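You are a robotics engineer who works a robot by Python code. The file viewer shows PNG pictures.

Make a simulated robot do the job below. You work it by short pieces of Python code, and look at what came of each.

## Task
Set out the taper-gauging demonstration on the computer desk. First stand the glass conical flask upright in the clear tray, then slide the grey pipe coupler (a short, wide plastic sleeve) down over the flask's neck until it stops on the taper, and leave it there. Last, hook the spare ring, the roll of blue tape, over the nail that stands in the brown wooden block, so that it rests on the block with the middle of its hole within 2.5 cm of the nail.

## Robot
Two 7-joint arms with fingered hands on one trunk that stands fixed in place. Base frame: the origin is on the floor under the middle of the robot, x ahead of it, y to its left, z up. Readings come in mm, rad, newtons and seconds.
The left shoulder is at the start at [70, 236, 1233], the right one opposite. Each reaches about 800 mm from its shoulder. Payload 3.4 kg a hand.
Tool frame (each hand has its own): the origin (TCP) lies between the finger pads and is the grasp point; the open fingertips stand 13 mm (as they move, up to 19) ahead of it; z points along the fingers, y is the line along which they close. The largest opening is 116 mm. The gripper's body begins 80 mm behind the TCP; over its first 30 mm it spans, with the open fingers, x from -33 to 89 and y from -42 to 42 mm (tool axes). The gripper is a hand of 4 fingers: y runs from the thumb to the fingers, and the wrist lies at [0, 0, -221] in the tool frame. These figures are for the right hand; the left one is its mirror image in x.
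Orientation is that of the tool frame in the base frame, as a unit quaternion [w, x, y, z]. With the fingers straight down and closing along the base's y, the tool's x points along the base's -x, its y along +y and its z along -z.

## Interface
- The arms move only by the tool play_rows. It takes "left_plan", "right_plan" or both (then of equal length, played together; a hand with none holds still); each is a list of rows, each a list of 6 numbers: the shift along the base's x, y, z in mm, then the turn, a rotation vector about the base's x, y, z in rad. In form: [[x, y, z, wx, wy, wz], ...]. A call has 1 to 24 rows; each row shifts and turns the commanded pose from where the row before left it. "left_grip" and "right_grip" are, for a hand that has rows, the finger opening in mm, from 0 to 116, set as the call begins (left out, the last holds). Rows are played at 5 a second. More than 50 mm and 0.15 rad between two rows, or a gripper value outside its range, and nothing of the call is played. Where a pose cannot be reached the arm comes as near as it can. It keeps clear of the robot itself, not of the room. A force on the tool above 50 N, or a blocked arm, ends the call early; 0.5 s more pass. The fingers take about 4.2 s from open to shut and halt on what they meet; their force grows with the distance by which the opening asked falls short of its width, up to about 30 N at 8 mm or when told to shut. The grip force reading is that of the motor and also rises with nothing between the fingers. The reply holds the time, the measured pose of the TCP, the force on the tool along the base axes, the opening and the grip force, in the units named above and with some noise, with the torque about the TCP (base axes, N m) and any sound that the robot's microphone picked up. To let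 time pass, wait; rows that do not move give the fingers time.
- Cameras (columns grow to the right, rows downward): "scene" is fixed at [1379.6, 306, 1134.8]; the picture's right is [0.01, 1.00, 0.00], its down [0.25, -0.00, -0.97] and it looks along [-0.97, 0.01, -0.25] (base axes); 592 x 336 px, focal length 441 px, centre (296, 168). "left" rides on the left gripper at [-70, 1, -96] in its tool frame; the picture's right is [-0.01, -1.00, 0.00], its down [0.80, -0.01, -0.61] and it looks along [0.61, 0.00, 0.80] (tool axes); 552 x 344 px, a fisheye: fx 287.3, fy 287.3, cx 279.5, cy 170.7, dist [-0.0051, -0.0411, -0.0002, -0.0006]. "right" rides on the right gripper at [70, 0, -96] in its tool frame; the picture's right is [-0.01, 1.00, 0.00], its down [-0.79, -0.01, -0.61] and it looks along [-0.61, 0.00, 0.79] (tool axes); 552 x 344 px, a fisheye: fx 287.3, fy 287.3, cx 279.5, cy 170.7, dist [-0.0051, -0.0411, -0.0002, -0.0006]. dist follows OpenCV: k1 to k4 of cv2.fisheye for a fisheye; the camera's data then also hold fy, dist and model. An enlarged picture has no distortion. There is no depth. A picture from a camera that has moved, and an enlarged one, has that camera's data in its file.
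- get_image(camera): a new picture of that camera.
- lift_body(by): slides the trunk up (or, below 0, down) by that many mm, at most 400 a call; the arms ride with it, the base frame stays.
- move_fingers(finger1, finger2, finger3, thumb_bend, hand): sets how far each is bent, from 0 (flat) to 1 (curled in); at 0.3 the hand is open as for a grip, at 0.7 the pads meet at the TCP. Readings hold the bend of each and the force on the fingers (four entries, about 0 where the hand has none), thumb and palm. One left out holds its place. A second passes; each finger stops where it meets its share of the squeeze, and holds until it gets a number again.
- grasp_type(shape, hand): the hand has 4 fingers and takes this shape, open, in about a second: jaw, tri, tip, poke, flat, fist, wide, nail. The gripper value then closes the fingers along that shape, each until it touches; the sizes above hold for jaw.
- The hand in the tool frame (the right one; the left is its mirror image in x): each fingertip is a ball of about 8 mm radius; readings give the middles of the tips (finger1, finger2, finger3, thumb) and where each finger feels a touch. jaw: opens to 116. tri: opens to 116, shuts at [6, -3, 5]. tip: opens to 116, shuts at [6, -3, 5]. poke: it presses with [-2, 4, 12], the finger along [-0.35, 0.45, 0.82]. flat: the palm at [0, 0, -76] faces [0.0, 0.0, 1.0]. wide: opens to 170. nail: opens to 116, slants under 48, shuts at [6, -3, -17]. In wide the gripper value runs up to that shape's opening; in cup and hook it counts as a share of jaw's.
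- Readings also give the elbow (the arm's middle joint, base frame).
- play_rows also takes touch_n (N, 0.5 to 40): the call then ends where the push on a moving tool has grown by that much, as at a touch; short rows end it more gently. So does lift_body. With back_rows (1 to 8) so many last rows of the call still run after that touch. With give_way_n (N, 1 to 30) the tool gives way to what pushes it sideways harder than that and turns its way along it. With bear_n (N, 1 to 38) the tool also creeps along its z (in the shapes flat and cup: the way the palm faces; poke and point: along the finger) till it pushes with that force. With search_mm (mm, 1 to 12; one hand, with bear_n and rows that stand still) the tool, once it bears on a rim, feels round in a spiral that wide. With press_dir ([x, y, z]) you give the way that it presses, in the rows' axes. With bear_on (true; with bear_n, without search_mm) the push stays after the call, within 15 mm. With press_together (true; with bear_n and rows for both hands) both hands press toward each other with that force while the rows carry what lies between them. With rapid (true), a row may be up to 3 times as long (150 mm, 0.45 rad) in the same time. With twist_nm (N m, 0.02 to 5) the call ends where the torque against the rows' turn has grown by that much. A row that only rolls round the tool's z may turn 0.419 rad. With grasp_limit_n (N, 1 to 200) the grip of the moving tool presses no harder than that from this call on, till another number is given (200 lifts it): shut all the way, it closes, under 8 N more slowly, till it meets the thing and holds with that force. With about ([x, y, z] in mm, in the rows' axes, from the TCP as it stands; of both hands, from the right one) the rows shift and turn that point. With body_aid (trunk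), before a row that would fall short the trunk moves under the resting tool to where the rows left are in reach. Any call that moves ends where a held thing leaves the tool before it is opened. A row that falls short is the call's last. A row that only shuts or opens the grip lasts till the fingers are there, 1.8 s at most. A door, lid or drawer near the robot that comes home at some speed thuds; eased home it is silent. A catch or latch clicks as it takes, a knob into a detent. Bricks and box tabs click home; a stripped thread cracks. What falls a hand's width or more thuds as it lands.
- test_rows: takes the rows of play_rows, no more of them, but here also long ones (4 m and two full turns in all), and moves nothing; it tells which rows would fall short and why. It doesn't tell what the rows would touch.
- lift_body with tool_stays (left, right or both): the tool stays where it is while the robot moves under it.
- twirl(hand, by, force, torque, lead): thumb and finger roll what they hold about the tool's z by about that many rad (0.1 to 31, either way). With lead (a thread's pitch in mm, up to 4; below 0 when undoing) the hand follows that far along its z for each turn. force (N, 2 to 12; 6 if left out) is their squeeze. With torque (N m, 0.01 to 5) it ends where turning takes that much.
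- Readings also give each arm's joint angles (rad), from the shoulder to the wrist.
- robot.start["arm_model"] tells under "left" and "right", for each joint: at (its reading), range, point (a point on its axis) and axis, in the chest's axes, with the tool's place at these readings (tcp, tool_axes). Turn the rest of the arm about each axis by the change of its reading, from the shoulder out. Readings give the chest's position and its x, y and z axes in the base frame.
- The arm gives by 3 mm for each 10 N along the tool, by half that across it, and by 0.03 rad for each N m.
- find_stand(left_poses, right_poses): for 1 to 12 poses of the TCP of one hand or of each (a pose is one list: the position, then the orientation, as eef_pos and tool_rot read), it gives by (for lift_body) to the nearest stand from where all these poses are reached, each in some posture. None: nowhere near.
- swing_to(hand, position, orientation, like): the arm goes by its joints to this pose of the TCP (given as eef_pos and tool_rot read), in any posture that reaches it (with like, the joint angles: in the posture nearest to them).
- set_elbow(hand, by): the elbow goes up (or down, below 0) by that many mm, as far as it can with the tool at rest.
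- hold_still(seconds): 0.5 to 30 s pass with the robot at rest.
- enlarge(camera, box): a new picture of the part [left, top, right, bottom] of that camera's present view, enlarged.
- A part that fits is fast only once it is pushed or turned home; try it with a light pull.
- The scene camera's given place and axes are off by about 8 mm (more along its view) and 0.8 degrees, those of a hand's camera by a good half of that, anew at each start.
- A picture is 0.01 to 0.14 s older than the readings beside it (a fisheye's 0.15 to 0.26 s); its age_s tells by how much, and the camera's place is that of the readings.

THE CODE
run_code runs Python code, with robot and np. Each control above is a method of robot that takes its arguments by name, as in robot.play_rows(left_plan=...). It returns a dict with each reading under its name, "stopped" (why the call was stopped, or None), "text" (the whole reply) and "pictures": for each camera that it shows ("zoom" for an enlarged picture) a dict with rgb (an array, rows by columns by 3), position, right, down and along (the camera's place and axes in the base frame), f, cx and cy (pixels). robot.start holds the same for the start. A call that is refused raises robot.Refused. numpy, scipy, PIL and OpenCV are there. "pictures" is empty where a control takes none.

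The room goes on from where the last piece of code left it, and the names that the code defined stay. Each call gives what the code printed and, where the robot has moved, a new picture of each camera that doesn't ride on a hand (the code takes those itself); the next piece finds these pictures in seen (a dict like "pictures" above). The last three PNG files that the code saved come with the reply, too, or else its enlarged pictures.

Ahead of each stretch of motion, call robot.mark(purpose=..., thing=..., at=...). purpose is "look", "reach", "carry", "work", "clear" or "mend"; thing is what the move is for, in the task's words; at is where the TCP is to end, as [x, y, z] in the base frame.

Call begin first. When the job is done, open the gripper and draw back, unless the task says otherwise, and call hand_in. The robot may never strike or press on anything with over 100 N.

Request:
begin()

```text
The code runs in /workdir/runs/start0.
t: 0.0
left_eef_pos: [357.5, 443.1, 1161.6]
left_tool_rot: [0.0, -0.001, 1.0, -0.001]
left_wrist_force: [0.5, 0.2, 0.8]
left_ft_torque: [0.01, -0.03, 0.04]
left_gripper_width: 115.8
left_grasp_force: 0.0
left_shape: jaw
left_bend: [0.3, 0.3, 0.3, 0.3]
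left_finger forces: [0.0, 0.0, 0.0, 0.0, 0.1, 0.0]
left_fingertips: [[-19.5, 65.9, 4.9], [19.2, 66.0, 4.9], [18.9, -66.6, 5.2], [-18.9, -66.6, 4.8]]
left_joint angles: [0.791, 1.597, -0.321, 1.901, -1.389, 2.007, -1.213]
left_elbow: [89.5, 510.3, 1250.5]
right_eef_pos: [347.3, 25.4, 1114.8]
right_tool_rot: [-0.001, 0.0, 1.0, -0.001]
right_wrist_force: [-0.2, 0.5, 0.0]
right_ft_torque: [0.01, -0.01, -0.04]
right_gripper_width: 116.1
right_grasp_force: 0.1
right_shape: jaw
right_bend: [0.3, 0.3, 0.3, 0.3]
right_finger forces: [0.1, 0.0, 0.0, 0.0, 0.1, 0.1]
right_fingertips: [[19.3, 65.9, 4.7], [-19.0, 66.4, 5.2], [-19.6, -65.8, 5.2], [18.9, -66.3, 4.8]]
right_joint angles: [1.58, 0.216, -1.257, 1.861, 1.672, -1.871, 0.091]
right_elbow: [343.4, -268.9, 1245.4]
trunk travel left (down, up): [-739.0, 201.0]
chest position: [1.6, 2.0, 1233.4]
chest axes: [[1.0, 0.0004, -0.0022], [-0.0004, 1.0, -0.0016], [0.0022, 0.0016, 1.0]]
at 0 s; pictures: scene
```

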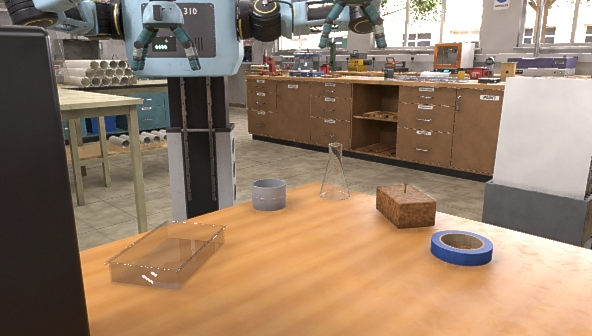

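```python
from PIL import Image
import cv2, json
print(robot.start.keys())
print(robot.start['arm_model'])
sc = robot.start['pictures']['scene']
print({k:v for k,v in sc.items() if k!='rgb'})
L0 = robot.get_image(camera='left')['pictures']['left']
R0 = robot.get_image(camera='right')['pictures']['right']
print({k:v for k,v in L0.items() if k!='rgb'})
print({k:v for k,v in R0.items() if k!='rgb'})
def save(p,name,s=2):
    im=Image.fromarray(p['rgb']); im=im.resize((im.width*s,im.height*s),Image.LANCZOS); im.save(name)
save(sc,'sc.png');save(L0,'l.png');save(R0,'r.png')
```

```text
dict_keys(['stopped', 'text', 't', 'left_eef_pos', 'left_tool_rot', 'left_wrist_force', 'left_ft_torque', 'left_gripper_width', 'left_grasp_force', 'left_shape', 'left_bend', 'left_finger forces', 'left_fingertips', 'left_joint angles', 'left_elbow', 'right_eef_pos', 'right_tool_rot', 'right_wrist_force', 'right_ft_torque', 'right_gripper_width', 'right_grasp_force', 'right_shape', 'right_bend', 'right_finger forces', 'right_fingertips', 'right_joint angles', 'right_elbow', 'trunk travel left (down, up)', 'chest position', 'chest axes', 'pictures', 'arm_model'])
{'left': {'at': [0.79133, 1.59733, -0.32044, 1.90119, -1.38876, 2.00678, -1.21388], 'range': [[-1.15192, 2.96706], [-0.40143, 2.56563], [-2.56563, 2.56563], [0.03491, 2.51327], [-2.86234, 2.86234], [-2.00713, 2.00713], [-3.00197, 3.00197]], 'point': [[67.3, 167.2, 0.5], [67.3, 234.1, 0.6], [65.8, 316.1, 2.3], [87.7, 507.7, 19.2], [177.8, 504.1, 65.2], [352.8, 438.6, 152.8], [353.0, 438.7, 97.8]], 'axis': [[0.0, -1.0, -0.0016], [0.7013, -0.0012, 0.7129], [0.0189, -0.9996, -0.0203], [0.4554, 0.0267, -0.8899], [-0.8481, 0.3171, -0.4245], [0.3489, 0.9372, 0.0031], [-0.0034, -0.002, 1.0]], 'slides': [False, False, False, False, False, False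, False], 'tcp': [353.6, 439.1, -68.6], 'tool_axes': [[-1.0, -0.0005, -0.0034], [-0.0005, 1.0, 0.002], [0.0034, 0.002, -1.0]]}, 'right': {'at': [1.5804, 0.21572, -1.25629, 1.86087, 1.67237, -1.87029, 0.09076], 'range': [[-1.15192, 2.96706], [-0.40143, 2.56563], [-2.56563, 2.56563], [0.03491, 2.51327], [-2.86234, 2.86234], [-2.00713, 2.00713], [-3.00197, 3.00197]], 'point': [[67.3, -171.2, 0.0], [67.3, -238.1, -0.2], [147.5, -255.7, 0.8], [340.2, -270.1, 11.9], [360.1, -176.0, 43.6], [342.0, 20.3, 104.9], [342.2, 20.4, 49.9]], 'axis': [[0.0, -1.0, -0.0016], [0.0118, 0.0016, -0.9999], [0.9767, -0.2141, 0.0111], [-0.0774, -0.3037, 0.9496], [-0.0879, 0.9508, 0.297], [0.9959, 0.0909, 0.0036], [0.0034, 0.0023, -1.0]], 'slides': [False, False, False, False, False, False, False], 'tcp': [342.7, 20.8, -116.5], 'tool_axes': [[-1.0, -0.0003, -0.0034], [-0.0003, 1.0, 0.0023], [0.0034, 0.0023, -1.0]]}}
{'position': array([1379.6,  306. , 1134.8]), 'right': array([0.0088, 1.    , 0.    ]), 'down': array([ 0.2466, -0.0022, -0.9691]), 'along': array([-0.9691,  0.0086, -0.2466]), 'f': 440.9, 'cx': 296.0, 'cy': 168.0, 'age_s': 0.075}
{'position': array([ 429. ,  445.7, 1256.8]), 'right': array([ 9.200e-03, -9.999e-01,  6.000e-04]), 'down': array([-0.7946, -0.007 ,  0.6071]), 'along': array([-0.607 , -0.006 , -0.7947]), 'f': 287.3, 'cx': 279.5, 'cy': 170.7, 'fy': 287.3, 'dist': array([-0.0051, -0.0411, -0.0002, -0.0006]), 'model': 'fisheye', 'age_s': 0.209}
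{'position': array([ 279.5,   25. , 1211.9]), 'right': array([ 7.7e-03,  1.0e+00, -6.0e-04]), 'down': array([ 0.795 , -0.0058,  0.6067]), 'along': array([ 0.6066, -0.0051, -0.795 ]), 'f': 287.3, 'cx': 279.5, 'cy': 170.7, 'fy': 287.3, 'dist': array([-0.0051, -0.0411, -0.0002, -0.0006]), 'model': 'fisheye', 'age_s': 0.239}
at 0 s; pictures: sc.png, l.png, r.png
```

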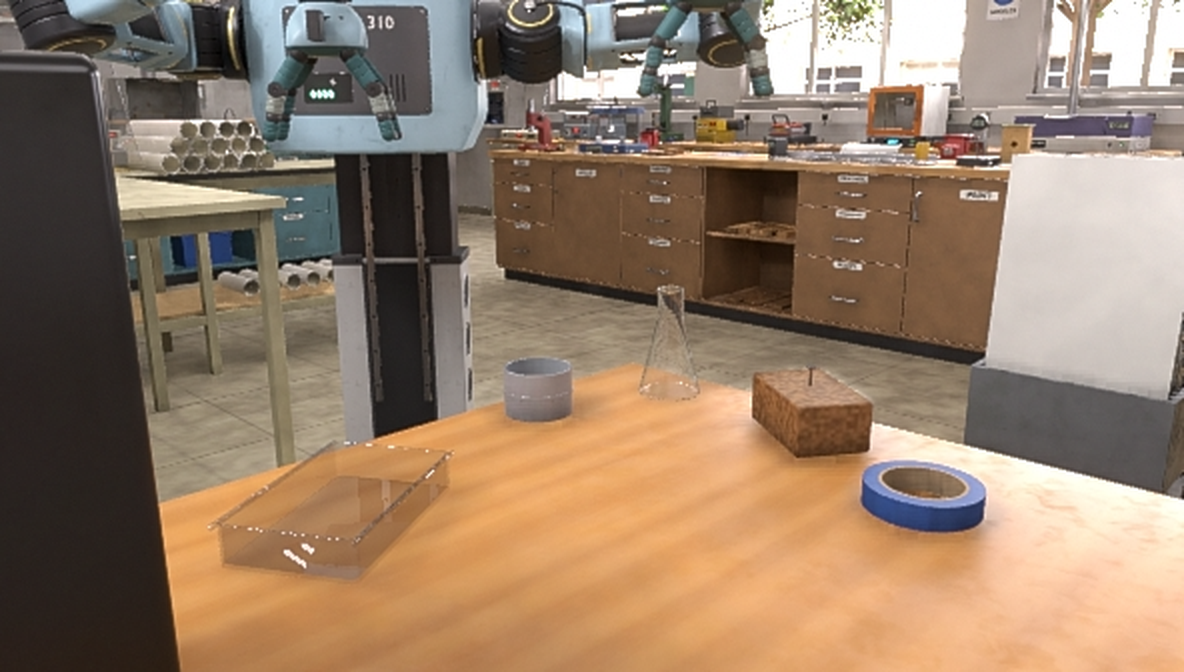

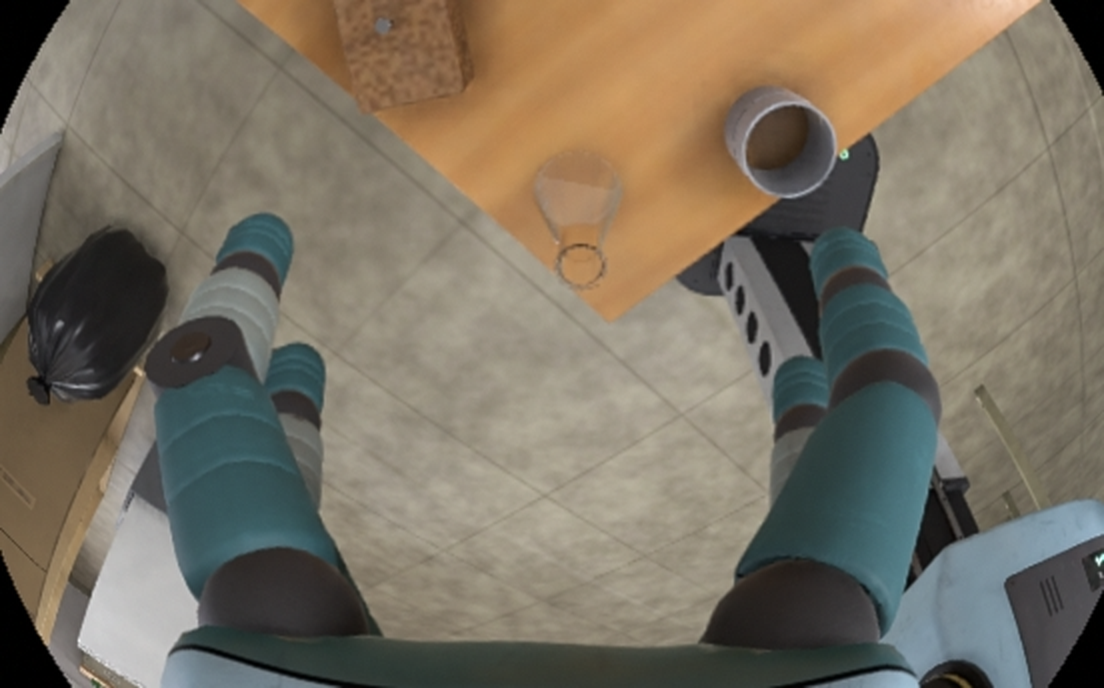

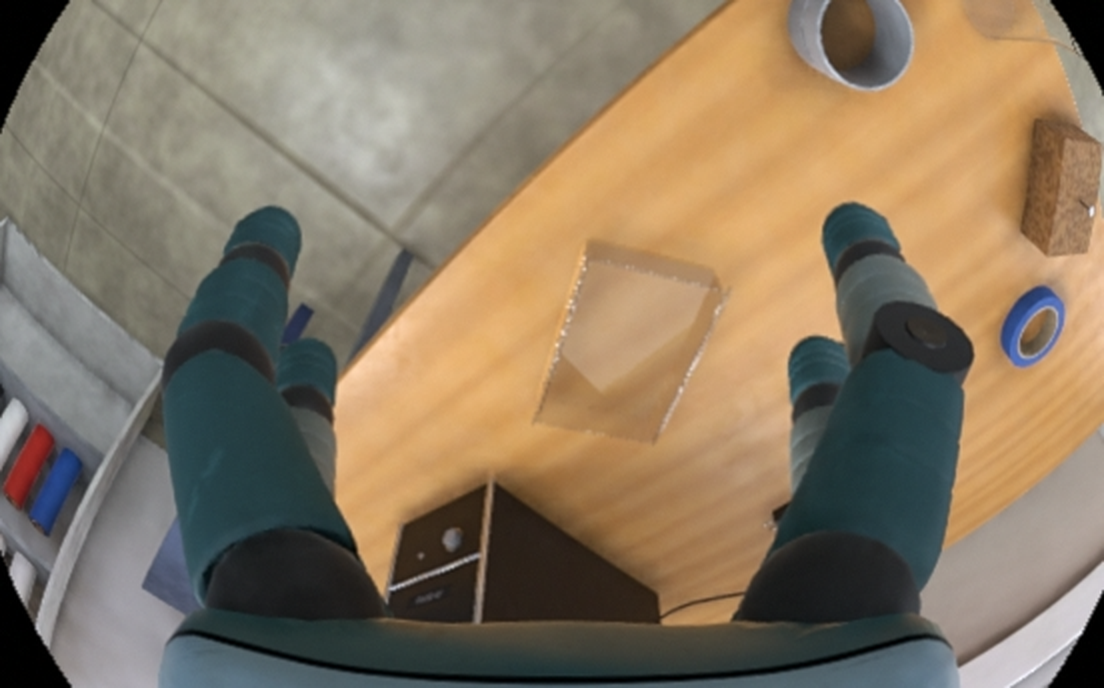

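```python
def zoom(cam,box,name=None):
    p=robot.enlarge(camera=cam,box=box)['pictures']['zoom']
    print(name,p['rgb'].shape,{k:(np.round(v,4) if not isinstance(v,str) else v) for k,v in p.items() if k!='rgb'})
    if name: Image.fromarray(p['rgb']).save(name)
    return p
zs1=zoom('scene',[240,130,365,220],'zs1.png')
zs2=zoom('scene',[365,170,505,275],'zs2.png')
zs3=zoom('scene',[95,205,240,300],'zs3.png')
```

```text
zs1.png (336, 592, 3) {'position': array([1379.6,  306. , 1134.8]), 'right': array([0.0088, 1.    , 0.    ]), 'down': array([ 0.2466, -0.0022, -0.9691]), 'along': array([-0.9691,  0.0086, -0.2466]), 'f': np.float64(1646.2), 'cx': np.float64(271.7), 'cy': np.float64(141.9), 'age_s': np.float64(0.075)}
zs2.png (336, 592, 3) {'position': array([1379.6,  306. , 1134.8]), 'right': array([0.0088, 1.    , 0.    ]), 'down': array([ 0.2466, -0.0022, -0.9691]), 'along': array([-0.9691,  0.0086, -0.2466]), 'f': np.float64(1411.0), 'cx': np.float64(-148.8), 'cy': np.float64(-6.4), 'age_s': np.float64(0.075)}
zs3.png (336, 592, 3) {'position': array([1379.6,  306. , 1134.8]), 'right': array([0.0088, 1.    , 0.    ]), 'down': array([ 0.2466, -0.0022, -0.9691]), 'along': array([-0.9691,  0.0086, -0.2466]), 'f': np.float64(1559.5), 'cx': np.float64(750.5), 'cy': np.float64(-130.9), 'age_s': np.float64(0.075)}
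at 0 s; pictures: zs1.png, zs2.png, zs3.png
```

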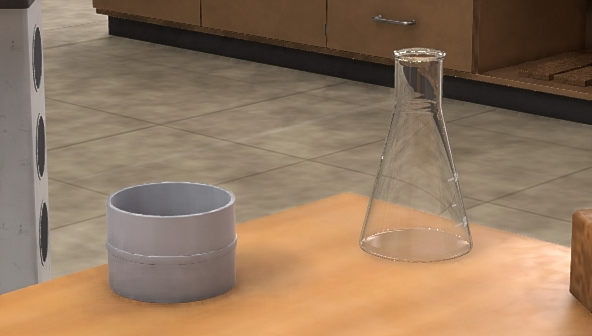

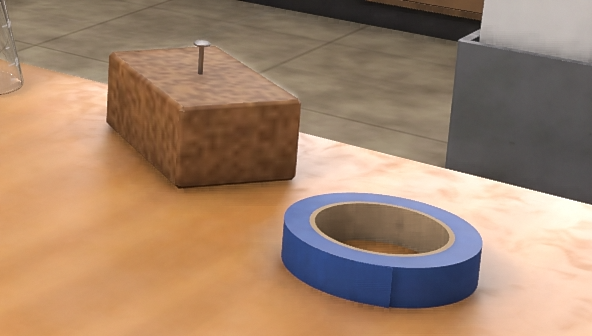

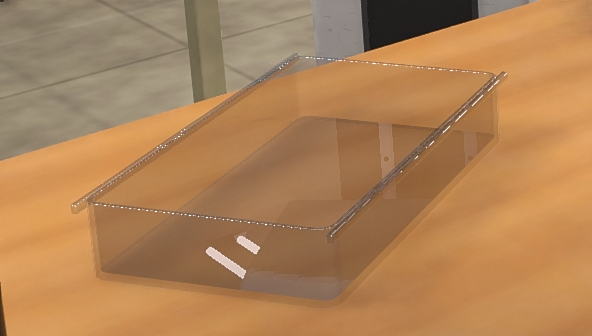

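```python
zl1=zoom('left',[240,60,340,170],'zl1.png')
zl2=zoom('left',[345,30,435,110],'zl2.png')
zl3=zoom('left',[150,0,260,70],'zl3.png')
```

```text
zl1.png (552, 552, 3) {'position': array([ 429. ,  445.7, 1256.8]), 'right': array([ 9.200e-03, -9.999e-01,  6.000e-04]), 'down': array([-0.7946, -0.007 ,  0.6071]), 'along': array([-0.607 , -0.006 , -0.7947]), 'f': np.float64(1343.5), 'cx': np.float64(222.3), 'cy': np.float64(555.0), 'age_s': np.float64(0.209)}
zl2.png (552, 552, 3) {'position': array([ 429. ,  445.7, 1256.8]), 'right': array([ 9.200e-03, -9.999e-01,  6.000e-04]), 'down': array([-0.7946, -0.007 ,  0.6071]), 'along': array([-0.607 , -0.006 , -0.7947]), 'f': np.float64(1245.7), 'cx': np.float64(-293.9), 'cy': np.float64(794.7), 'age_s': np.float64(0.209)}
zl3.png (552, 552, 3) {'position': array([ 429. ,  445.7, 1256.8]), 'right': array([ 9.200e-03, -9.999e-01,  6.000e-04]), 'down': array([-0.7946, -0.007 ,  0.6071]), 'along': array([-0.607 , -0.006 , -0.7947]), 'f': np.float64(1100.7), 'cx': np.float64(630.1), 'cy': np.float64(893.1), 'age_s': np.float64(0.209)}
at 0 s; pictures: zl1.png, zl2.png, zl3.png
```

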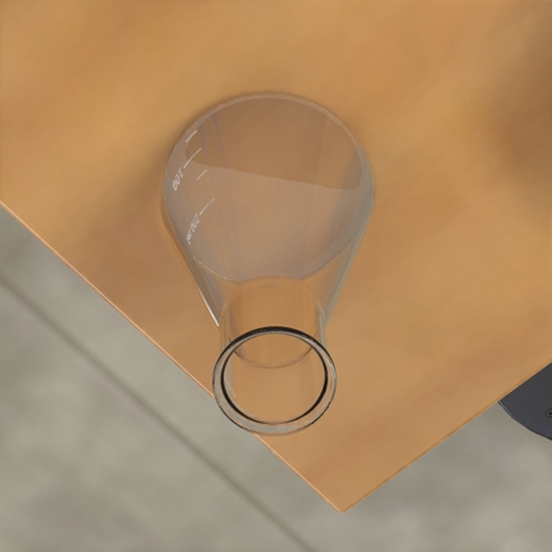

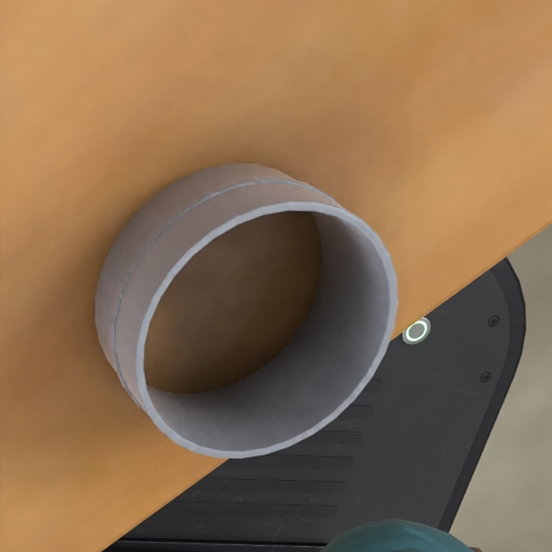

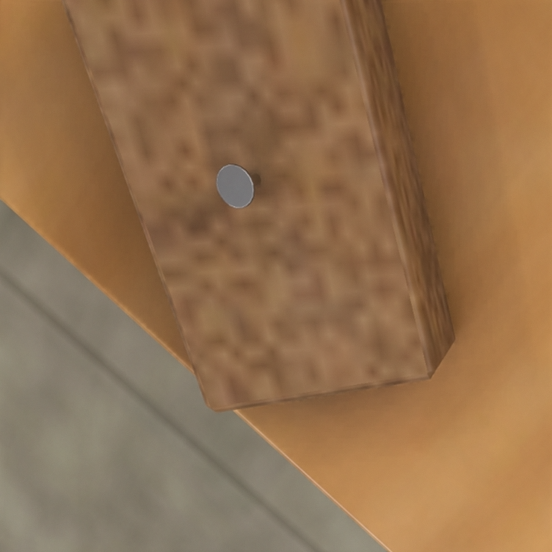

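```python
zr1=zoom('right',[250,105,380,235],'zr1.png')
zr2=zoom('right',[485,130,550,195],'zr2.png')
zr3=zoom('right',[490,50,552,135],'zr3.png')
```

```text
zr1.png (552, 552, 3) {'position': array([ 279.5,   25. , 1211.9]), 'right': array([ 7.7e-03,  1.0e+00, -6.0e-04]), 'down': array([ 0.795 , -0.0058,  0.6067]), 'along': array([ 0.6066, -0.0051, -0.795 ]), 'f': np.float64(1146.3), 'cx': np.float64(122.4), 'cy': np.float64(278.8), 'age_s': np.float64(0.239)}
zr2.png (552, 552, 3) {'position': array([ 279.5,   25. , 1211.9]), 'right': array([ 7.7e-03,  1.0e+00, -6.0e-04]), 'down': array([ 0.795 , -0.0058,  0.6067]), 'along': array([ 0.6066, -0.0051, -0.795 ]), 'f': np.float64(850.5), 'cx': np.float64(-754.7), 'cy': np.float64(316.2), 'age_s': np.float64(0.239)}
zr3.png (552, 552, 3) {'position': array([ 279.5,   25. , 1211.9]), 'right': array([ 7.7e-03,  1.0e+00, -6.0e-04]), 'down': array([ 0.795 , -0.0058,  0.6067]), 'along': array([ 0.6066, -0.0051, -0.795 ]), 'f': np.float64(579.1), 'cx': np.float64(-538.2), 'cy': np.float64(562.8), 'age_s': np.float64(0.239)}
at 0 s; pictures: zr1.png, zr2.png, zr3.png
```

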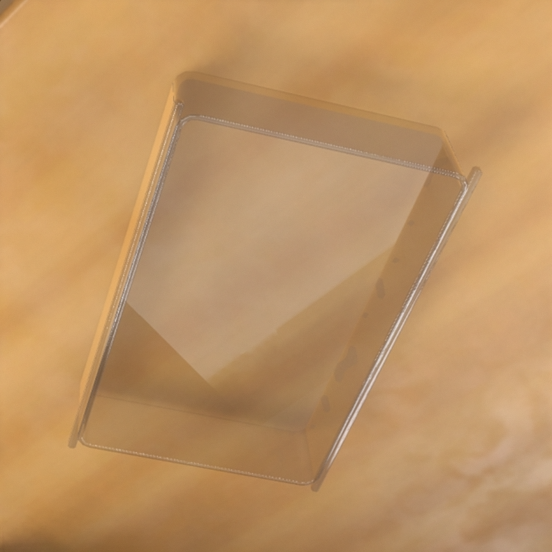

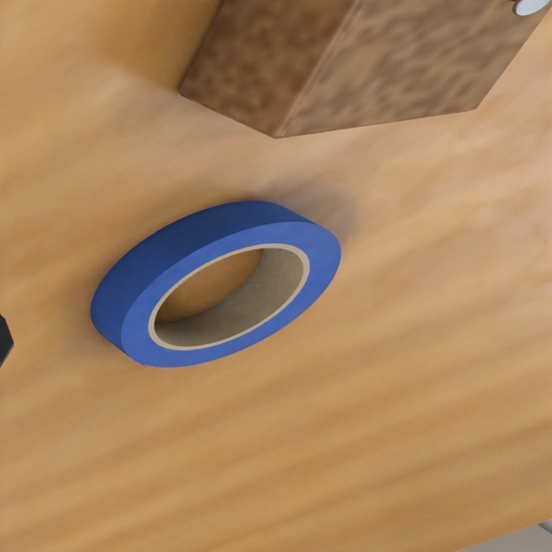

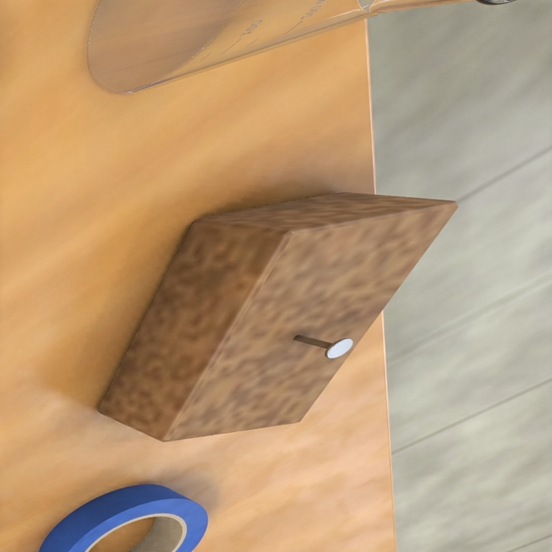

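```python
np.set_printoptions(precision=1,suppress=True)
def ray(p,u,v):
    x=(u-p['cx'])/p['f']; y=(v-p['cy'])/p.get('fy',p['f'])
    if p.get('model')=='fisheye':
        td=np.hypot(x,y); k=p['dist']; t=td
        for _ in range(30):
            t=td/(1+k[0]*t**2+k[1]*t**4+k[2]*t**6+k[3]*t**8)
        s=np.sin(t)/max(td,1e-9); d=np.array([x*s,y*s,np.cos(t)])
    else: d=np.array([x,y,1.])
    d=d[0]*np.array(p['right'])+d[1]*np.array(p['down'])+d[2]*np.array(p['along'])
    return np.array(p['position'],float),d/np.linalg.norm(d)
def proj(p,X):
    X=np.atleast_2d(X)-p['position']
    x,y,z=X@p['right'],X@p['down'],X@p['along']
    if p.get('model')=='fisheye':
        r=np.hypot(x,y); t=np.arctan2(r,z); k=p['dist']
        td=t*(1+k[0]*t**2+k[1]*t**4+k[2]*t**6+k[3]*t**8); s=td/np.maximum(r,1e-9)
        return np.stack([p['cx']+p['f']*x*s,p['cy']+p['f']*y*s],1)
    return np.stack([p['cx']+p['f']*x/z,p['cy']+p['f']*y/z],1)
def tri(*obs):
    A=np.zeros((3,3));b=np.zeros(3);rs=[ray(*o) for o in obs]
    for o,d in rs:
        M=np.eye(3)-np.outer(d,d);A+=M;b+=M@o
    X=np.linalg.solve(A,b)
    return X,np.array([np.linalg.norm(np.cross(X-o,d)) for o,d in rs])
def onz(p,u,v,z):
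    o,d=ray(p,u,v); return o+d*(z-o[2])/d[2]
print('nail head',tri((zs2,201,43),(zl3,235,186),(zr3,340,348)))
print('nail head LR',tri((zl3,235,186),(zr3,340,348)))
print('nail foot',tri((zs2,200,74),(zr3,296,338)))
print('flask mouth',tri((zs1,419.5,53),(zl1,274.5,381)))
print('flask base',tri((zs1,416,244),(zl1,268,189)))
print('desk corner',tri((zs1,349,192),(zl1,343,512)))
print('coupler top',tri((zs1,171.5,199),(zl2,267,329)))
print('tape top',tri((zs2,382,228),(zr2,230,296)))
print('block c1',tri((zs2,111,53),(zl3,430,378),(zr3,288,232)))
print('block c2',tri((zs2,222,46),(zl3,213,411),(zr3,457,203)))
print('block c3',tri((zs2,182,109),(zr3,164,441)))
print('block c4',tri((zs2,300,101),(zr3,301,421)))
print('block c3 bottom',tri((zs2,178,187),(zr3,99,409)))
for a,b in [((297,54),(179,103)),((506,73),(478,167)),((331,238),(316,490)),((73,208),(72,447))]:
    print('tray',tri((zs3,*a),(zr1,*b)))
```

```text
nail head (array([395. , 569.2, 846. ]), array([0.6, 0.7, 1.2]))
nail head LR (array([395.1, 569.7, 844.8]), array([0.8, 0.8]))
nail foot (array([396.3, 569.3, 822.6]), array([0.9, 0.9]))
flask mouth (array([226.1, 424.9, 906.1]), array([3.2, 3.2]))
flask base (array([228.4, 424.1, 764. ]), array([2., 2.]))
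desk corner (array([ 73. , 384.3, 758.8]), array([2.9, 2.9]))
coupler top (array([297.3, 248.8, 818.4]), array([2., 2.]))
tape top (array([593.1, 632.1, 787. ]), array([1.4, 1.4]))
block c1 (array([334.3, 516.7, 820. ]), array([0.9, 1.9, 2.3]))
block c2 (array([321.4, 602.5, 820.2]), array([4. , 2. , 2.3]))
block c3 (array([469.8, 538.7, 820.8]), array([1.1, 1.1]))
block c4 (array([454.7, 624.3, 821.4]), array([0.8, 0.8]))
block c3 bottom (array([468.8, 539.7, 763.9]), array([0.7, 0.7]))
tray (array([505.1,  45. , 799.4]), array([1., 1.]))
tray (array([536.2, 172.6, 799.2]), array([0.1, 0.1]))
tray (array([735.4, 122.6, 799.1]), array([0.7, 0.7]))
tray (array([703.9,  -5.7, 798.4]), array([1.6, 1.6]))
at 0 s; pictures: none, as the robot has not moved
```

```python
from scipy.optimize import least_squares
def circfit(p,pts,z):
    P=np.array([onz(p,u,v,z)[:2] for u,v in pts])
    r=least_squares(lambda q:np.linalg.norm(P-q[:2],axis=1)-q[2],[*P.mean(0),30])
    return r.x,np.abs(r.fun).max()
for z in (816,820):
    print('coupler top L',z,circfit(zl2,[(290,201),(398,305),(240,458),(136,370),(170,268),(360,219),(350,402),(160,432)],z))
    print('coupler top S',z,circfit(zs1,[(107,200),(236,199),(171,181),(171,218)],z))
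for z in (760,764):
    print('coupler bot L',z,circfit(zl2,[(245,163),(95,315),(140,215),(190,177),(105,265)],z))
    print('coupler bot S',z,circfit(zs1,[(109,284),(235,284),(172,303),(140,300),(205,299)],z))
    print('flask base L',z,circfit(zl1,[(268,92),(162,195),(375,190),(195,122),(340,118)],z))
    print('flask base S',z,circfit(zs1,[(359,244),(473,244),(416,262),(416,228)],z))
for z in (902,906):
    print('mouth L',z,circfit(zl1,[(212,382),(337,381),(274,326),(274,436)],z))
    print('mouth S',z,circfit(zs1,[(393,53),(446,53),(419,48),(419,59)],z))
for z in (785,788):
    print('tape out S',z,circfit(zs2,[(283,220),(482,240),(360,192),(400,268),(320,252),(440,205)],z))
    print('tape in S',z,circfit(zs2,[(314,220),(449,236),(370,202),(395,254)],z))
    print('tape out R',z,circfit(zr2,[(341,251),(121,335),(290,222),(165,367),(200,250),(280,328)],z))
print([onz(zr1,*q,764) for q in [(180,70),(446,128),(308,430),(82,392)]])
print([onz(zs3,*q,762) for q in [(98,278),(338,306),(499,141)]])
# computer tower
print(tri((sc,47,30),(R0,246,240)), onz(R0,246,240,762), onz(R0,329,297,762), onz(R0,200,263,762))
zs4=zoom('scene',[300,135,370,205],'zs4.png')
zr4=zoom('right',[170,220,380,320],'zr4.png')
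zr5=zoom('right',[380,0,470,60],'zr5.png')
```

```text
coupler top L 816 (array([294.2, 250.3,  44. ]), np.float64(0.4373089233643199))
coupler top S 816 (array([285.6, 246.5,  45.1]), np.float64(0.6085864525503695))
coupler top L 820 (array([295.4, 252.1,  43.6]), np.float64(0.43334060286551335))
coupler top S 820 (array([299.3, 247.3,  44.5]), np.float64(0.6009504862324135))
coupler bot L 760 (array([292.5, 247.7,  46.4]), np.float64(0.3928354851043778))
coupler bot S 760 (array([297.3, 247. ,  43.8]), np.float64(0.6454570493484155))
flask base L 760 (array([223. , 425.8,  41.1]), np.float64(0.16444370188776958))
flask base S 760 (array([216. , 423.5,  41.8]), np.float64(0.5884318253494456))
coupler bot L 764 (array([293.6, 249.3,  46. ]), np.float64(0.3896725570442854))
coupler bot S 764 (array([308.9, 247.6,  43.3]), np.float64(0.63856849985509))
flask base L 764 (array([224.7, 425.9,  40.8]), np.float64(0.16311967850753462))
flask base S 764 (array([228.5, 422.2,  41.3]), np.float64(0.5821518701257062))
mouth L 902 (array([223.8, 427.8,  19. ]), np.float64(0.08237111051935386))
mouth S 902 (array([204.9, 424. ,  20. ]), np.float64(0.6907118853598071))
mouth L 906 (array([226.1, 428. ,  18.8]), np.float64(0.08144246196792793))
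mouth S 906 (array([225.1, 422. ,  19.7]), np.float64(0.6788439902610683))
tape out S 785 (array([585. , 635.6,  58.2]), np.float64(2.733360762357087))
tape in S 785 (array([584. , 635.7,  39. ]), np.float64(0.4121119065841299))
tape out R 785 (array([596.3, 632.1,  55.4]), np.float64(0.5832770113930508))
tape out S 788 (array([591.8, 632.8,  57.7]), np.float64(2.7099185598120883))
tape in S 788 (array([590.9, 632.9,  38.7]), np.float64(0.40857749842667346))
tape out R 788 (array([594.1, 627.9,  55. ]), np.float64(0.5791780862771105))
[array([508.1,  47.9, 764. ]), array([537.6, 167.3, 764. ]), array([725.9, 122.7, 764. ]), array([696.8,   0.1, 764. ])]
[array([703.4,   0.4, 762. ]), array([730.3, 121.4, 762. ]), array([547.5, 168.7, 762. ])]
(array([ 506. ,  -70.1, 1120. ]), array([96.4, 96.4])) [839.2 -63.  762. ] [1158.3  184.5  762. ] [ 951.8 -206.9  762. ]
zs4.png (336, 592, 3) {'position': array([1379.6,  306. , 1134.8]), 'right': array([0., 1., 0.]), 'down': array([ 0.2, -0. , -1. ]), 'along': array([-1. ,  0. , -0.2]), 'f': np.float64(2116.5), 'cx': np.float64(108.8), 'cy': np.float64(158.4), 'age_s': np.float64(0.075)}
zr4.png (552, 552, 3) {'position': array([ 279.5,   25. , 1211.9]), 'right': array([ 0.,  1., -0.]), 'down': array([ 0.8, -0. ,  0.6]), 'along': array([ 0.6, -0. , -0.8]), 'f': np.float64(642.4), 'cx': np.float64(289.1), 'cy': np.float64(22.9), 'age_s': np.float64(0.239)}
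zr5.png (552, 552, 3) {'position': array([ 279.5,   25. , 1211.9]), 'right': array([ 0.,  1., -0.]), 'down': array([ 0.8, -0. ,  0.6]), 'along': array([ 0.6, -0. , -0.8]), 'f': np.float64(927.0), 'cx': np.float64(-359.1), 'cy': np.float64(881.7), 'age_s': np.float64(0.239)}
at 0 s; pictures: zs4.png, zr4.png, zr5.png
```

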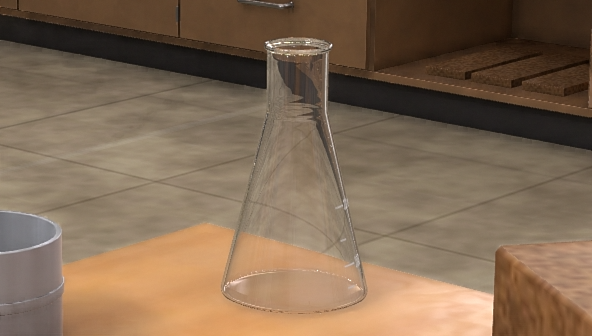

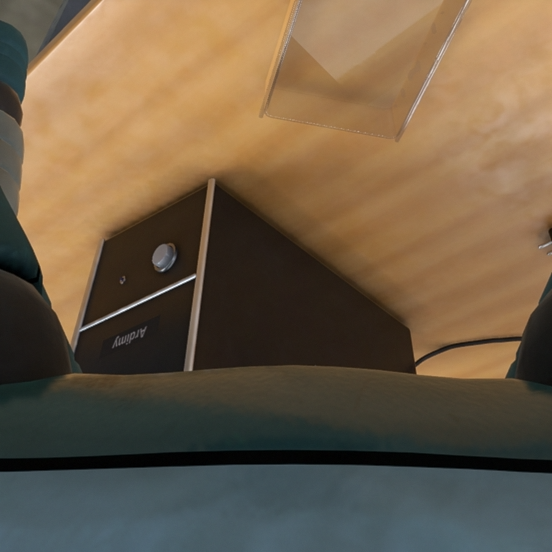

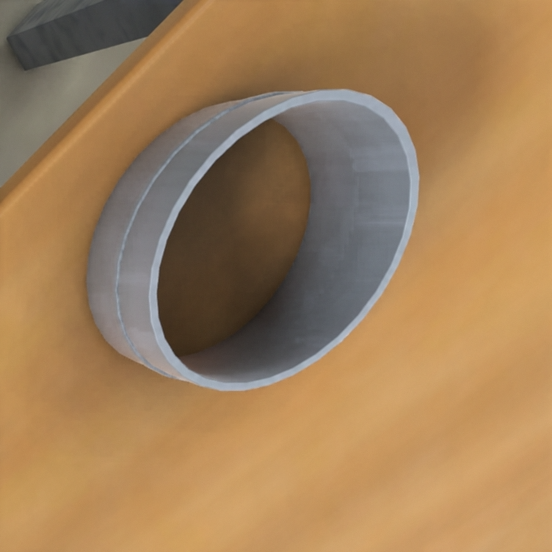

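```python
from scipy.spatial.transform import Rotation as Rot
def q2R(q): return Rot.from_quat([q[1],q[2],q[3],q[0]]).as_matrix()
def R2q(R):
    q=Rot.from_matrix(R).as_quat(); return [float(q[3]),float(q[0]),float(q[1]),float(q[2])]
def zoom(cam,box,name=None):
    p=robot.enlarge(camera=cam,box=[int(b) for b in box])['pictures']['zoom']
    if name: Image.fromarray(p['rgb']).save(name)
    return p
def tips(st,h):
    return np.array(st[h+'_eef_pos'])+np.array(st[h+'_fingertips'])@q2R(st[h+'_tool_rot']).T
def sphere_outline(p,C,r,n=48):
    d=C-p['position'];D=np.linalg.norm(d);d/=D
    a=np.cross(d,[0.3,0.5,0.8]);a/=np.linalg.norm(a);b=np.cross(d,a)
    t=np.linspace(0,2*np.pi,n,endpoint=False); rr=r*np.sqrt(1-(r/D)**2)
    return proj(p,C-d*r*r/D+rr*(np.outer(np.cos(t),a)+np.outer(np.sin(t),b)))
def dots(im,uv,c=(255,0,0)):
    for u,v in uv:
        if abs(u)<5000 and abs(v)<5000: cv2.circle(im,(int(round(u*16)),int(round(v*16))),18,c,-1,cv2.LINE_AA,4)
st=robot.start
TZ={}
for h,P0 in (('left',L0),('right',R0)):
    T=tips(st,h); uv=proj(P0,T); print(uv)
    ims=[]
    for i in range(4):
        u,v=uv[i]; z=zoom(h,[u-35,v-35,u+35,v+35]); TZ[h,i]=z
        im=z['rgb'].copy(); dots(im,sphere_outline(z,T[i],8)); ims.append(im)
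    Image.fromarray(np.vstack([np.hstack(ims[:2]),np.hstack(ims[2:])])).save(h+'_tips.png')
```

```text
[[131.4 124.6]
 [152.  192.3]
 [413.6 192.9]
 [435.9 128.7]]
[[433.3 116.2]
 [413.3 183.5]
 [151.3 186.3]
 [128.7 118.9]]
at 0 s; pictures: left_tips.png, right_tips.png
```

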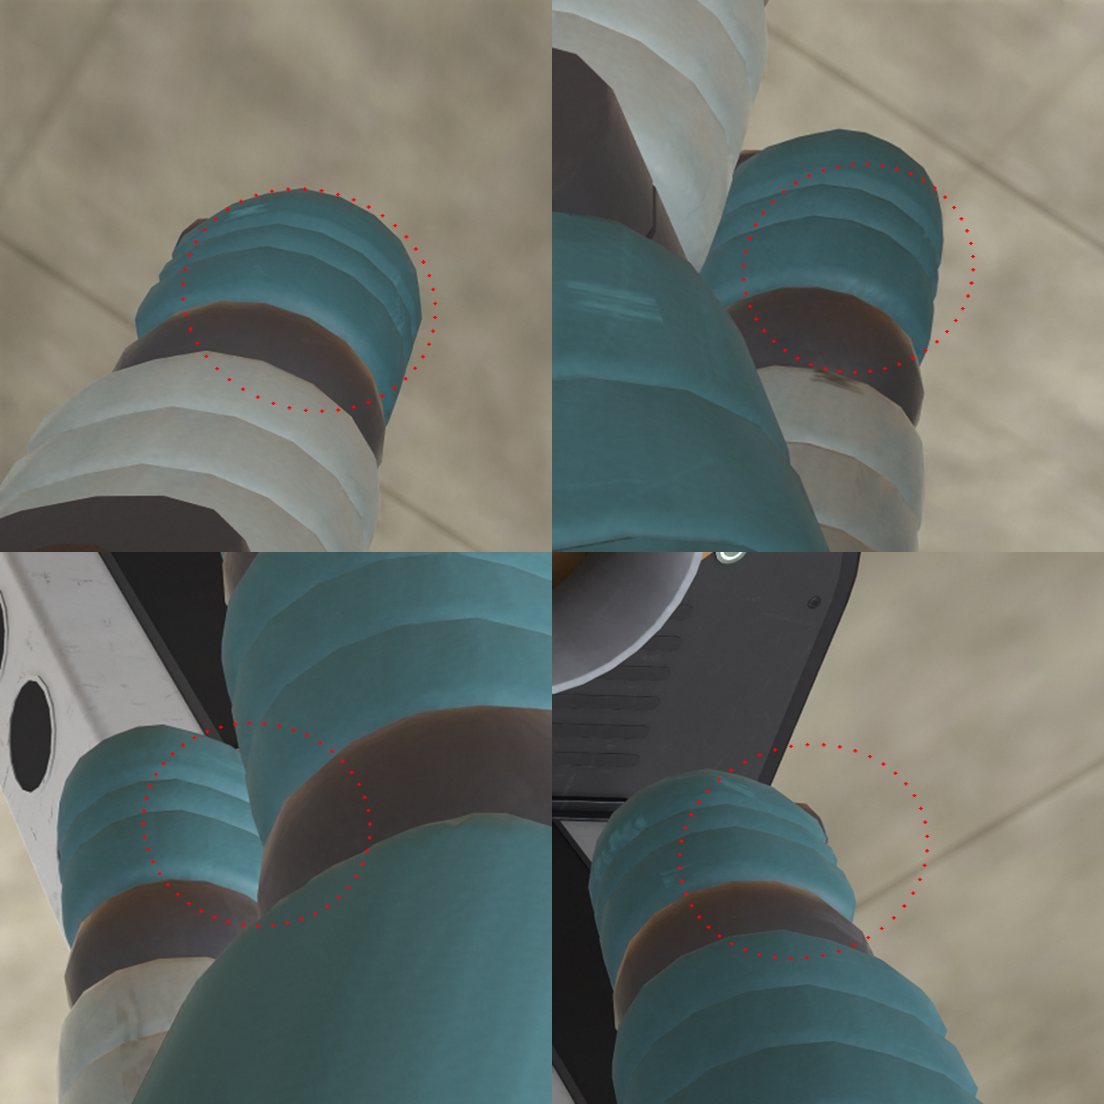

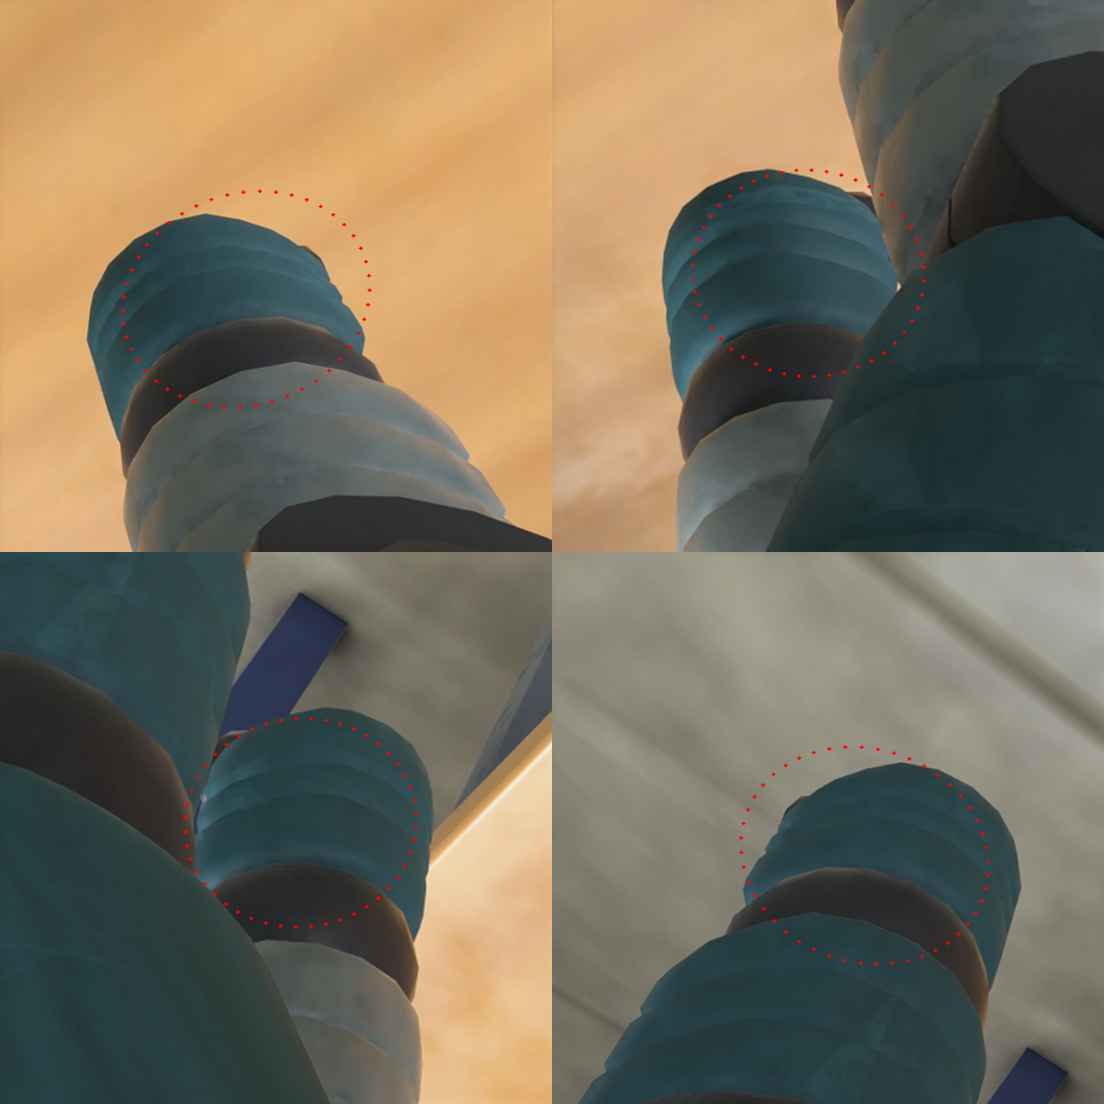

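```python
CAL={'scene':np.zeros(6),'left':np.zeros(6),'right':np.zeros(6)}
for n,ps in (('scene',[sc,zs1,zs2,zs3,zs4]),('left',[L0,zl1,zl2,zl3]+[TZ['left',i] for i in range(4)]),('right',[R0,zr1,zr2,zr3,zr4,zr5]+[TZ['right',i] for i in range(4)])):
    for p in ps: p['cam']=n
def zoom(cam,box,name=None):
    p=robot.enlarge(camera=cam,box=[int(b) for b in box])['pictures']['zoom']; p['cam']=cam
    if name: Image.fromarray(p['rgb']).save(name)
    return p
def shot(cam):
    p=robot.get_image(camera=cam)['pictures'][cam]; p['cam']=cam; return p
def cal(p,C=None):
    c=(C or CAL)[p['cam']]; A=np.stack([p['right'],p['down'],p['along']],1)
    B=A@Rot.from_rotvec(c[3:]/1000).as_matrix()
    q=dict(p); q['position']=p['position']+A@c[:3]; q['right'],q['down'],q['along']=B.T
    return q
PTS={'nail':[(zs2,201,43),(zl3,235,186),(zr3,340,348)],'nailfoot':[(zs2,200,74),(zr3,296,338)],
'corner':[(zs1,349,192),(zl1,343,512)],'c3':[(zs2,182,109),(zr3,164,441)],'c4':[(zs2,300,101),(zr3,301,421)],'c3b':[(zs2,178,187),(zr3,99,409)],
'c1':[(zs2,111,53),(zl3,430,378),(zr3,288,232)]}
for i,(a,b) in enumerate([((297,54),(179,103)),((506,73),(478,167)),((331,238),(316,490)),((73,208),(72,447))]): PTS['t%d'%i]=[(zs3,*a),(zr1,*b)]
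CIR={'ctop':([296,249,818,44],[(zl2,[(290,201),(398,305),(240,458),(136,370),(170,268),(360,219),(350,402),(160,432)]),(zs1,[(107,200),(236,199),(171,181),(171,218)]),(zr5,[(335,89),(419,185),(232,391),(149,295),(205,162),(360,312)])]),
'mouth':([226,425,906,19],[(zl1,[(212,382),(337,381),(274,326),(274,436)]),(zs4,[(265,46),(333,46),(299,37.5),(299,54)])]),
'fbase':([226,425,764,41],[(zl1,[(268,92),(162,195),(375,190),(195,122),(340,118)]),(zs4,[(221,291),(368,291),(295,314)])]),
'tapein':([592,632,787,38.5],[(zs2,[(314,220),(449,236),(370,202),(395,254)]),(zr2,[(304,266),(154,328),(272,248),(182,346)])])}
NOM={'right':np.array([[19,66,5],[-19,66,5],[-19,-66,5],[19,-66,5.]])}; NOM['left']=NOM['right']*[-1,1,1]
TIPOBS={('left',0):(189,421,1),('left',1):(129,392,1),('left',2):(173,58,-1),('left',3):(218,37,-1),('right',0):(214,88,-1),('right',1):(169,111,-1),('right',2):(156,434,1),('right',3):(211,469,1)}
TT=np.linspace(0,2*np.pi,181)
def circ(c): return np.stack([c[0]+c[3]*np.cos(TT),c[1]+c[3]*np.sin(TT),c[2]+0*TT],1)
def cres(p,c,pts):
    uv=proj(p,circ(c)); out=[]
    mid=(uv[1:]+uv[:-1])/2; tg=np.diff(uv,axis=0); tg/=np.linalg.norm(tg,axis=1)[:,None]
    for q in pts:
        i=np.argmin(np.linalg.norm(mid-q,axis=1)); e=q-mid[i]; out.append(tg[i,0]*e[1]-tg[i,1]*e[0])
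    return np.array(out)
def BA():
    global CAL,EST
    pk=list(PTS);ck=list(CIR)
    x0=np.concatenate([CAL['scene'],CAL['left'],CAL['right'],np.zeros(4)]+[tri(*PTS[k])[0] for k in pk]+[CIR[k][0] for k in ck])
    def un(x):
        C={'scene':x[:6],'left':x[6:12],'right':x[12:18]};E={}
        i=22
        for k in pk:E[k]=x[i:i+3];i+=3
        for k in ck:E[k]=x[i:i+4];i+=4
        return C,x[18:22],E
    def f(x):
        C,m,E=un(x);r=[C['scene']/[5,5,8,8,8,8],C['left']/[3,3,4,5,5,5],C['right']/[3,3,4,5,5,5],m/[3,3,1,1]]
        for k in pk:
            for p,u,v in PTS[k]: r.append((proj(cal(p,C),E[k])[0]-[u,v])/(1 if k=='nail' else 2.5))
        for k in ck:
            for p,pts in CIR[k][1]: r.append(cres(cal(p,C),E[k],pts)/1.2)
        r.append((E['mouth'][:2]-E['fbase'][:2])/0.3)
        for (h,i),(v,u,s) in TIPOBS.items():
            t=NOM[h][i].copy(); near=i in(0,3)
            t[1]-=np.sign(t[1])*(m[0] if near else m[1]); t[0]+=(1 if h=='right' else -1)*(m[2] if near else m[3])
            o=sphere_outline(cal(TZ[h,i],C),np.array(robot.start[h+'_eef_pos'])+q2R(robot.start[h+'_tool_rot'])@t,8,180)
            r.append(np.array([o[:,1].min()-v,(o[:,0].max() if s>0 else o[:,0].min())-u])/5)
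        return np.concatenate(r)
    s=least_squares(f,x0,loss='soft_l1',diff_step=None); CAL,m,EST=un(s.x)
    print('cost',s.cost,len(s.fun),m); print(CAL); print(EST)
BA()
```

```text
cost 16.98473897464359 130 [ 0.4  0.4 -0.4  0.6]
{'scene': array([ 0.2,  0.4,  1.3, -1.2,  1.9,  2.7]), 'left': array([  4.2,   1. ,  -4.4,   3.4,   0.3, -20.1]), 'right': array([ 0.4, -0.4, -3.9, -1.9, -1.6, -0.8])}
{'nail': array([394.9, 572. , 844.7]), 'nailfoot': array([395.5, 572.2, 821. ]), 'corner': array([ 76.3, 383.2, 758.4]), 'c3': array([469.6, 541.2, 819.5]), 'c4': array([454.1, 627. , 820. ]), 'c3b': array([468.5, 542. , 762.4]), 'c1': array([334.1, 518.6, 818.2]), 't0': array([505.1,  45.8, 798.7]), 't1': array([536.8, 173.8, 798.4]), 't2': array([736.8, 123.7, 799.5]), 't3': array([704.4,  -5.1, 798.9]), 'ctop': array([301.2, 249.9, 818.9,  43.7]), 'mouth': array([225.8, 424.4, 903. ,  19.1]), 'fbase': array([225.8, 424.3, 760.8,  41.4]), 'tapein': array([595.1, 632.4, 787.3,  38.1])}
at 0 s; pictures: none, as the robot has not moved
```

```python
RD=np.diag([-1.,1,-1])
def Rz(a): return Rot.from_euler('z',a,degrees=True).as_matrix()
def ori(yaw,tilt=0,head=0):
    ax=np.array([np.sin(np.radians(head)),-np.cos(np.radians(head)),0])
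    return Rot.from_rotvec(ax*np.radians(tilt)).as_matrix()@Rz(yaw)@RD
print(ori(76,45,76).round(2).tolist())
def fs(**k):
    r=robot.find_stand(**{h+'_poses':[list(map(float,p))+R2q(R) for p,R in v] for h,v in k.items()}); print(r['text'][:300])
fs(left=[([226,424,890],ori(0))])
fs(left=[([610,86,893],ori(0))])
fs(left=[([610,86,893],ori(0)),([610,86,970],ori(0)),([226,424,890],ori(0)),([226,424,980],ori(0))])
fs(left=[([610,86,893],ori(0,10,0)),([610,86,970],ori(0,10,0)),([226,424,890],ori(0,10,0)),([226,424,980],ori(0,10,0))])
fs(right=[([300,250,802],ori(76,45,76)),([610,86,805],ori(76,45,76)),([610,86,970],ori(76,45,76))])
fs(left=[([561,607,782],ori(-53,15,37)),([370,540,845],ori(-53,15,37))])
fs(left=[([561,607,782],ori(127,15,37)),([370,540,845],ori(127,15,37))])
fs(left=[([561,607,782],ori(127,10,37))])
AM=robot.start['arm_model']
def fk(h,q):
    m=AM[h];R=np.eye(3);t=np.zeros(3);pts=[]
    for i in range(7):
        p=np.array(m['point'][i]);a=np.array(m['axis'][i]);a=a/np.linalg.norm(a)
        pts.append(R@p+t)
        Ri=Rot.from_rotvec(a*(q[i]-m['at'][i])).as_matrix()
        t=t+R@(p-Ri@p);R=R@Ri
    return R@m['tcp']+t,R@np.array(m['tool_axes']).T,np.array(pts)
for e in (0.035,0.2,0.4,0.6,0.8,2.5):
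    q=list(AM['left']['at']);q[3]=e;P=fk('left',q)[2];print(e,np.linalg.norm(P[5]-P[1]))
```

```text
[[-0.17, -0.97, 0.17], [-0.69, 0.24, 0.69], [-0.71, -0.0, -0.71]]
by: 0.0
by: None
by: None
by: -200.0
by: -200.0
by: None
by: None
by: None
0.035 577.8531423464271
0.2 579.7870292039198
0.4 576.8583749790055
0.6 568.1815303489013
0.8 553.8439216600351
2.5 238.0318829730131
at 0 s; pictures: scene
```

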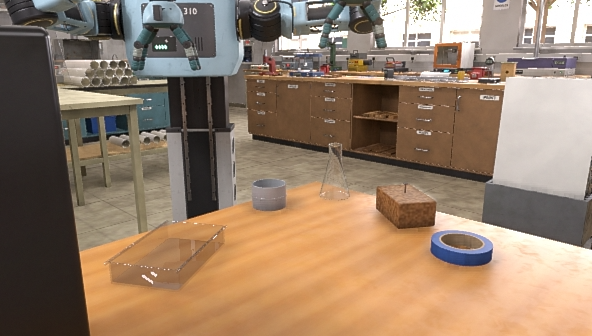

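```python
for x in (570,580,590,600):
    print('flask vertical',x,end=' '); fs(left=[([x,84+(620-x)*0.254,893],ori(0))])
for t in (4,6,8,10,15):
    print('flask tilt',t,end=' '); fs(left=[([612,86,893],ori(-15,t,-15)),([612,86,950],ori(-15,t,-15)),([226,424,890],ori(-15,t,-15)),([226,424,980],ori(-15,t,-15))])
for t in (15,18,20,22,25,30):
    for yaw in (-53,127):
        print('tape',t,yaw,end=' '); fs(left=[([561,607,782],ori(yaw,t,37))])
```

```text
flask vertical 570 by: -100.0
flask vertical 580 by: -100.0
flask vertical 590 by: -100.0
flask vertical 600 by: -100.0
flask tilt 4 by: -100.0
flask tilt 6 by: -100.0
flask tilt 8 by: -100.0
flask tilt 10 by: 0.0
flask tilt 15 by: -200.0
tape 15 -53 by: None
tape 15 127 by: None
tape 18 -53 by: -200.0
tape 18 127 by: -200.0
tape 20 -53 by: -200.0
tape 20 127 by: -200.0
tape 22 -53 by: -200.0
tape 22 127 by: -200.0
tape 25 -53 by: -200.0
tape 25 127 by: -200.0
tape 30 -53 by: -200.0
tape 30 127 by: -200.0
at 0 s; pictures: scene
```

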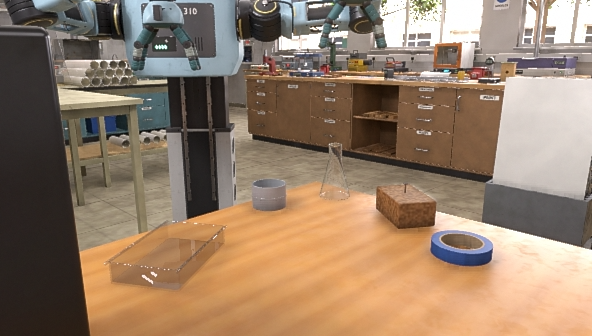

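```python
from scipy.special import comb
S=robot.start
def pose(h): return np.array(S[h+'_eef_pos'],float),q2R(S[h+'_tool_rot'])
def path(p0,R0_,ctrl,R1=None,n=None,vmax=40,wmax=0.13,rot_span=(0,1)):
    """Bezier curve from p0 by control points ctrl, eased; returns rows"""
    P=np.array([p0]+[np.array(c,float) for c in ctrl]);k=len(P)-1
    t=np.linspace(0,1,400);B=sum(comb(k,i)*np.outer(t**i*(1-t)**(k-i),P[i]) for i in range(k+1))
    s=np.r_[0,np.cumsum(np.linalg.norm(np.diff(B,axis=0),axis=1))];L=s[-1]
    w=np.zeros(3) if R1 is None else Rot.from_matrix(R1@R0_.T).as_rotvec()
    if n is None: n=int(max(3,np.ceil(1.35*L/vmax),np.ceil(1.35*np.linalg.norm(w)/wmax/(rot_span[1]-rot_span[0]))))
    u=(np.arange(n)+0.5)/n; v=np.minimum(1,np.minimum(u,1-u)/0.25); e=np.r_[0,np.cumsum(v)]/v.sum()
    X=np.stack([np.interp(e*L,s,B[:,j]) for j in range(3)],1)
    g=np.clip((e-rot_span[0])/(rot_span[1]-rot_span[0]),0,1)
    return np.hstack([np.diff(X,axis=0),np.outer(np.diff(g),w)]).round(4).tolist()
def show(r,hs=('left','right')):
    print('t',r['t'],'stopped',r['stopped'],'chest',r['chest position'])
    for h in hs:
        print(h,{k[len(h)+1:]:v for k,v in r.items() if k.startswith(h+'_')})
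    keys=set(r.keys())
    for l in r['text'].splitlines():
        if l.split(':')[0] not in robot.start: print('  >',l)
def play(**k):
    global S
    S=robot.play_rows(**k); show(S,[h for h in('left','right') if h+'_plan' in k]); return S
RF=ori(0,10,0)
p,R=pose('left')
def longrows(p,R,wps):
    out=[]
    for q,Q in wps:
        out.append([*map(float,np.array(q)-p),*map(float,Rot.from_matrix(Q@R.T).as_rotvec())]);p,R=np.array(q,float),Q
    return out
print(robot.test_rows(left_plan=longrows(p,R,[([240,426,1040],RF),([225,424,955],RF),([225,424,891],RF),([235,422,950],RF),([400,330,990],RF),([560,160,975],RF),([612,86,950],RF),([612,86,890],RF)]))['text'])
```

```text
left hand would fall short: row 1, 2 (row 1: joint 4 at its end (1 is at the shoulder); short by 5.0 mm and 0.0 rad; another posture of the arm reaches the last pose; with body_aid the robot looks for a place from which the rows are in reach)
left fingertips at the last pose, as now bent (base frame): [[631.0, 151.0, 889.0], [594.0, 151.0, 882.0], [594.0, 19.0, 882.0], [631.0, 19.0, 888.0]]
at 0 s; pictures: scene
```

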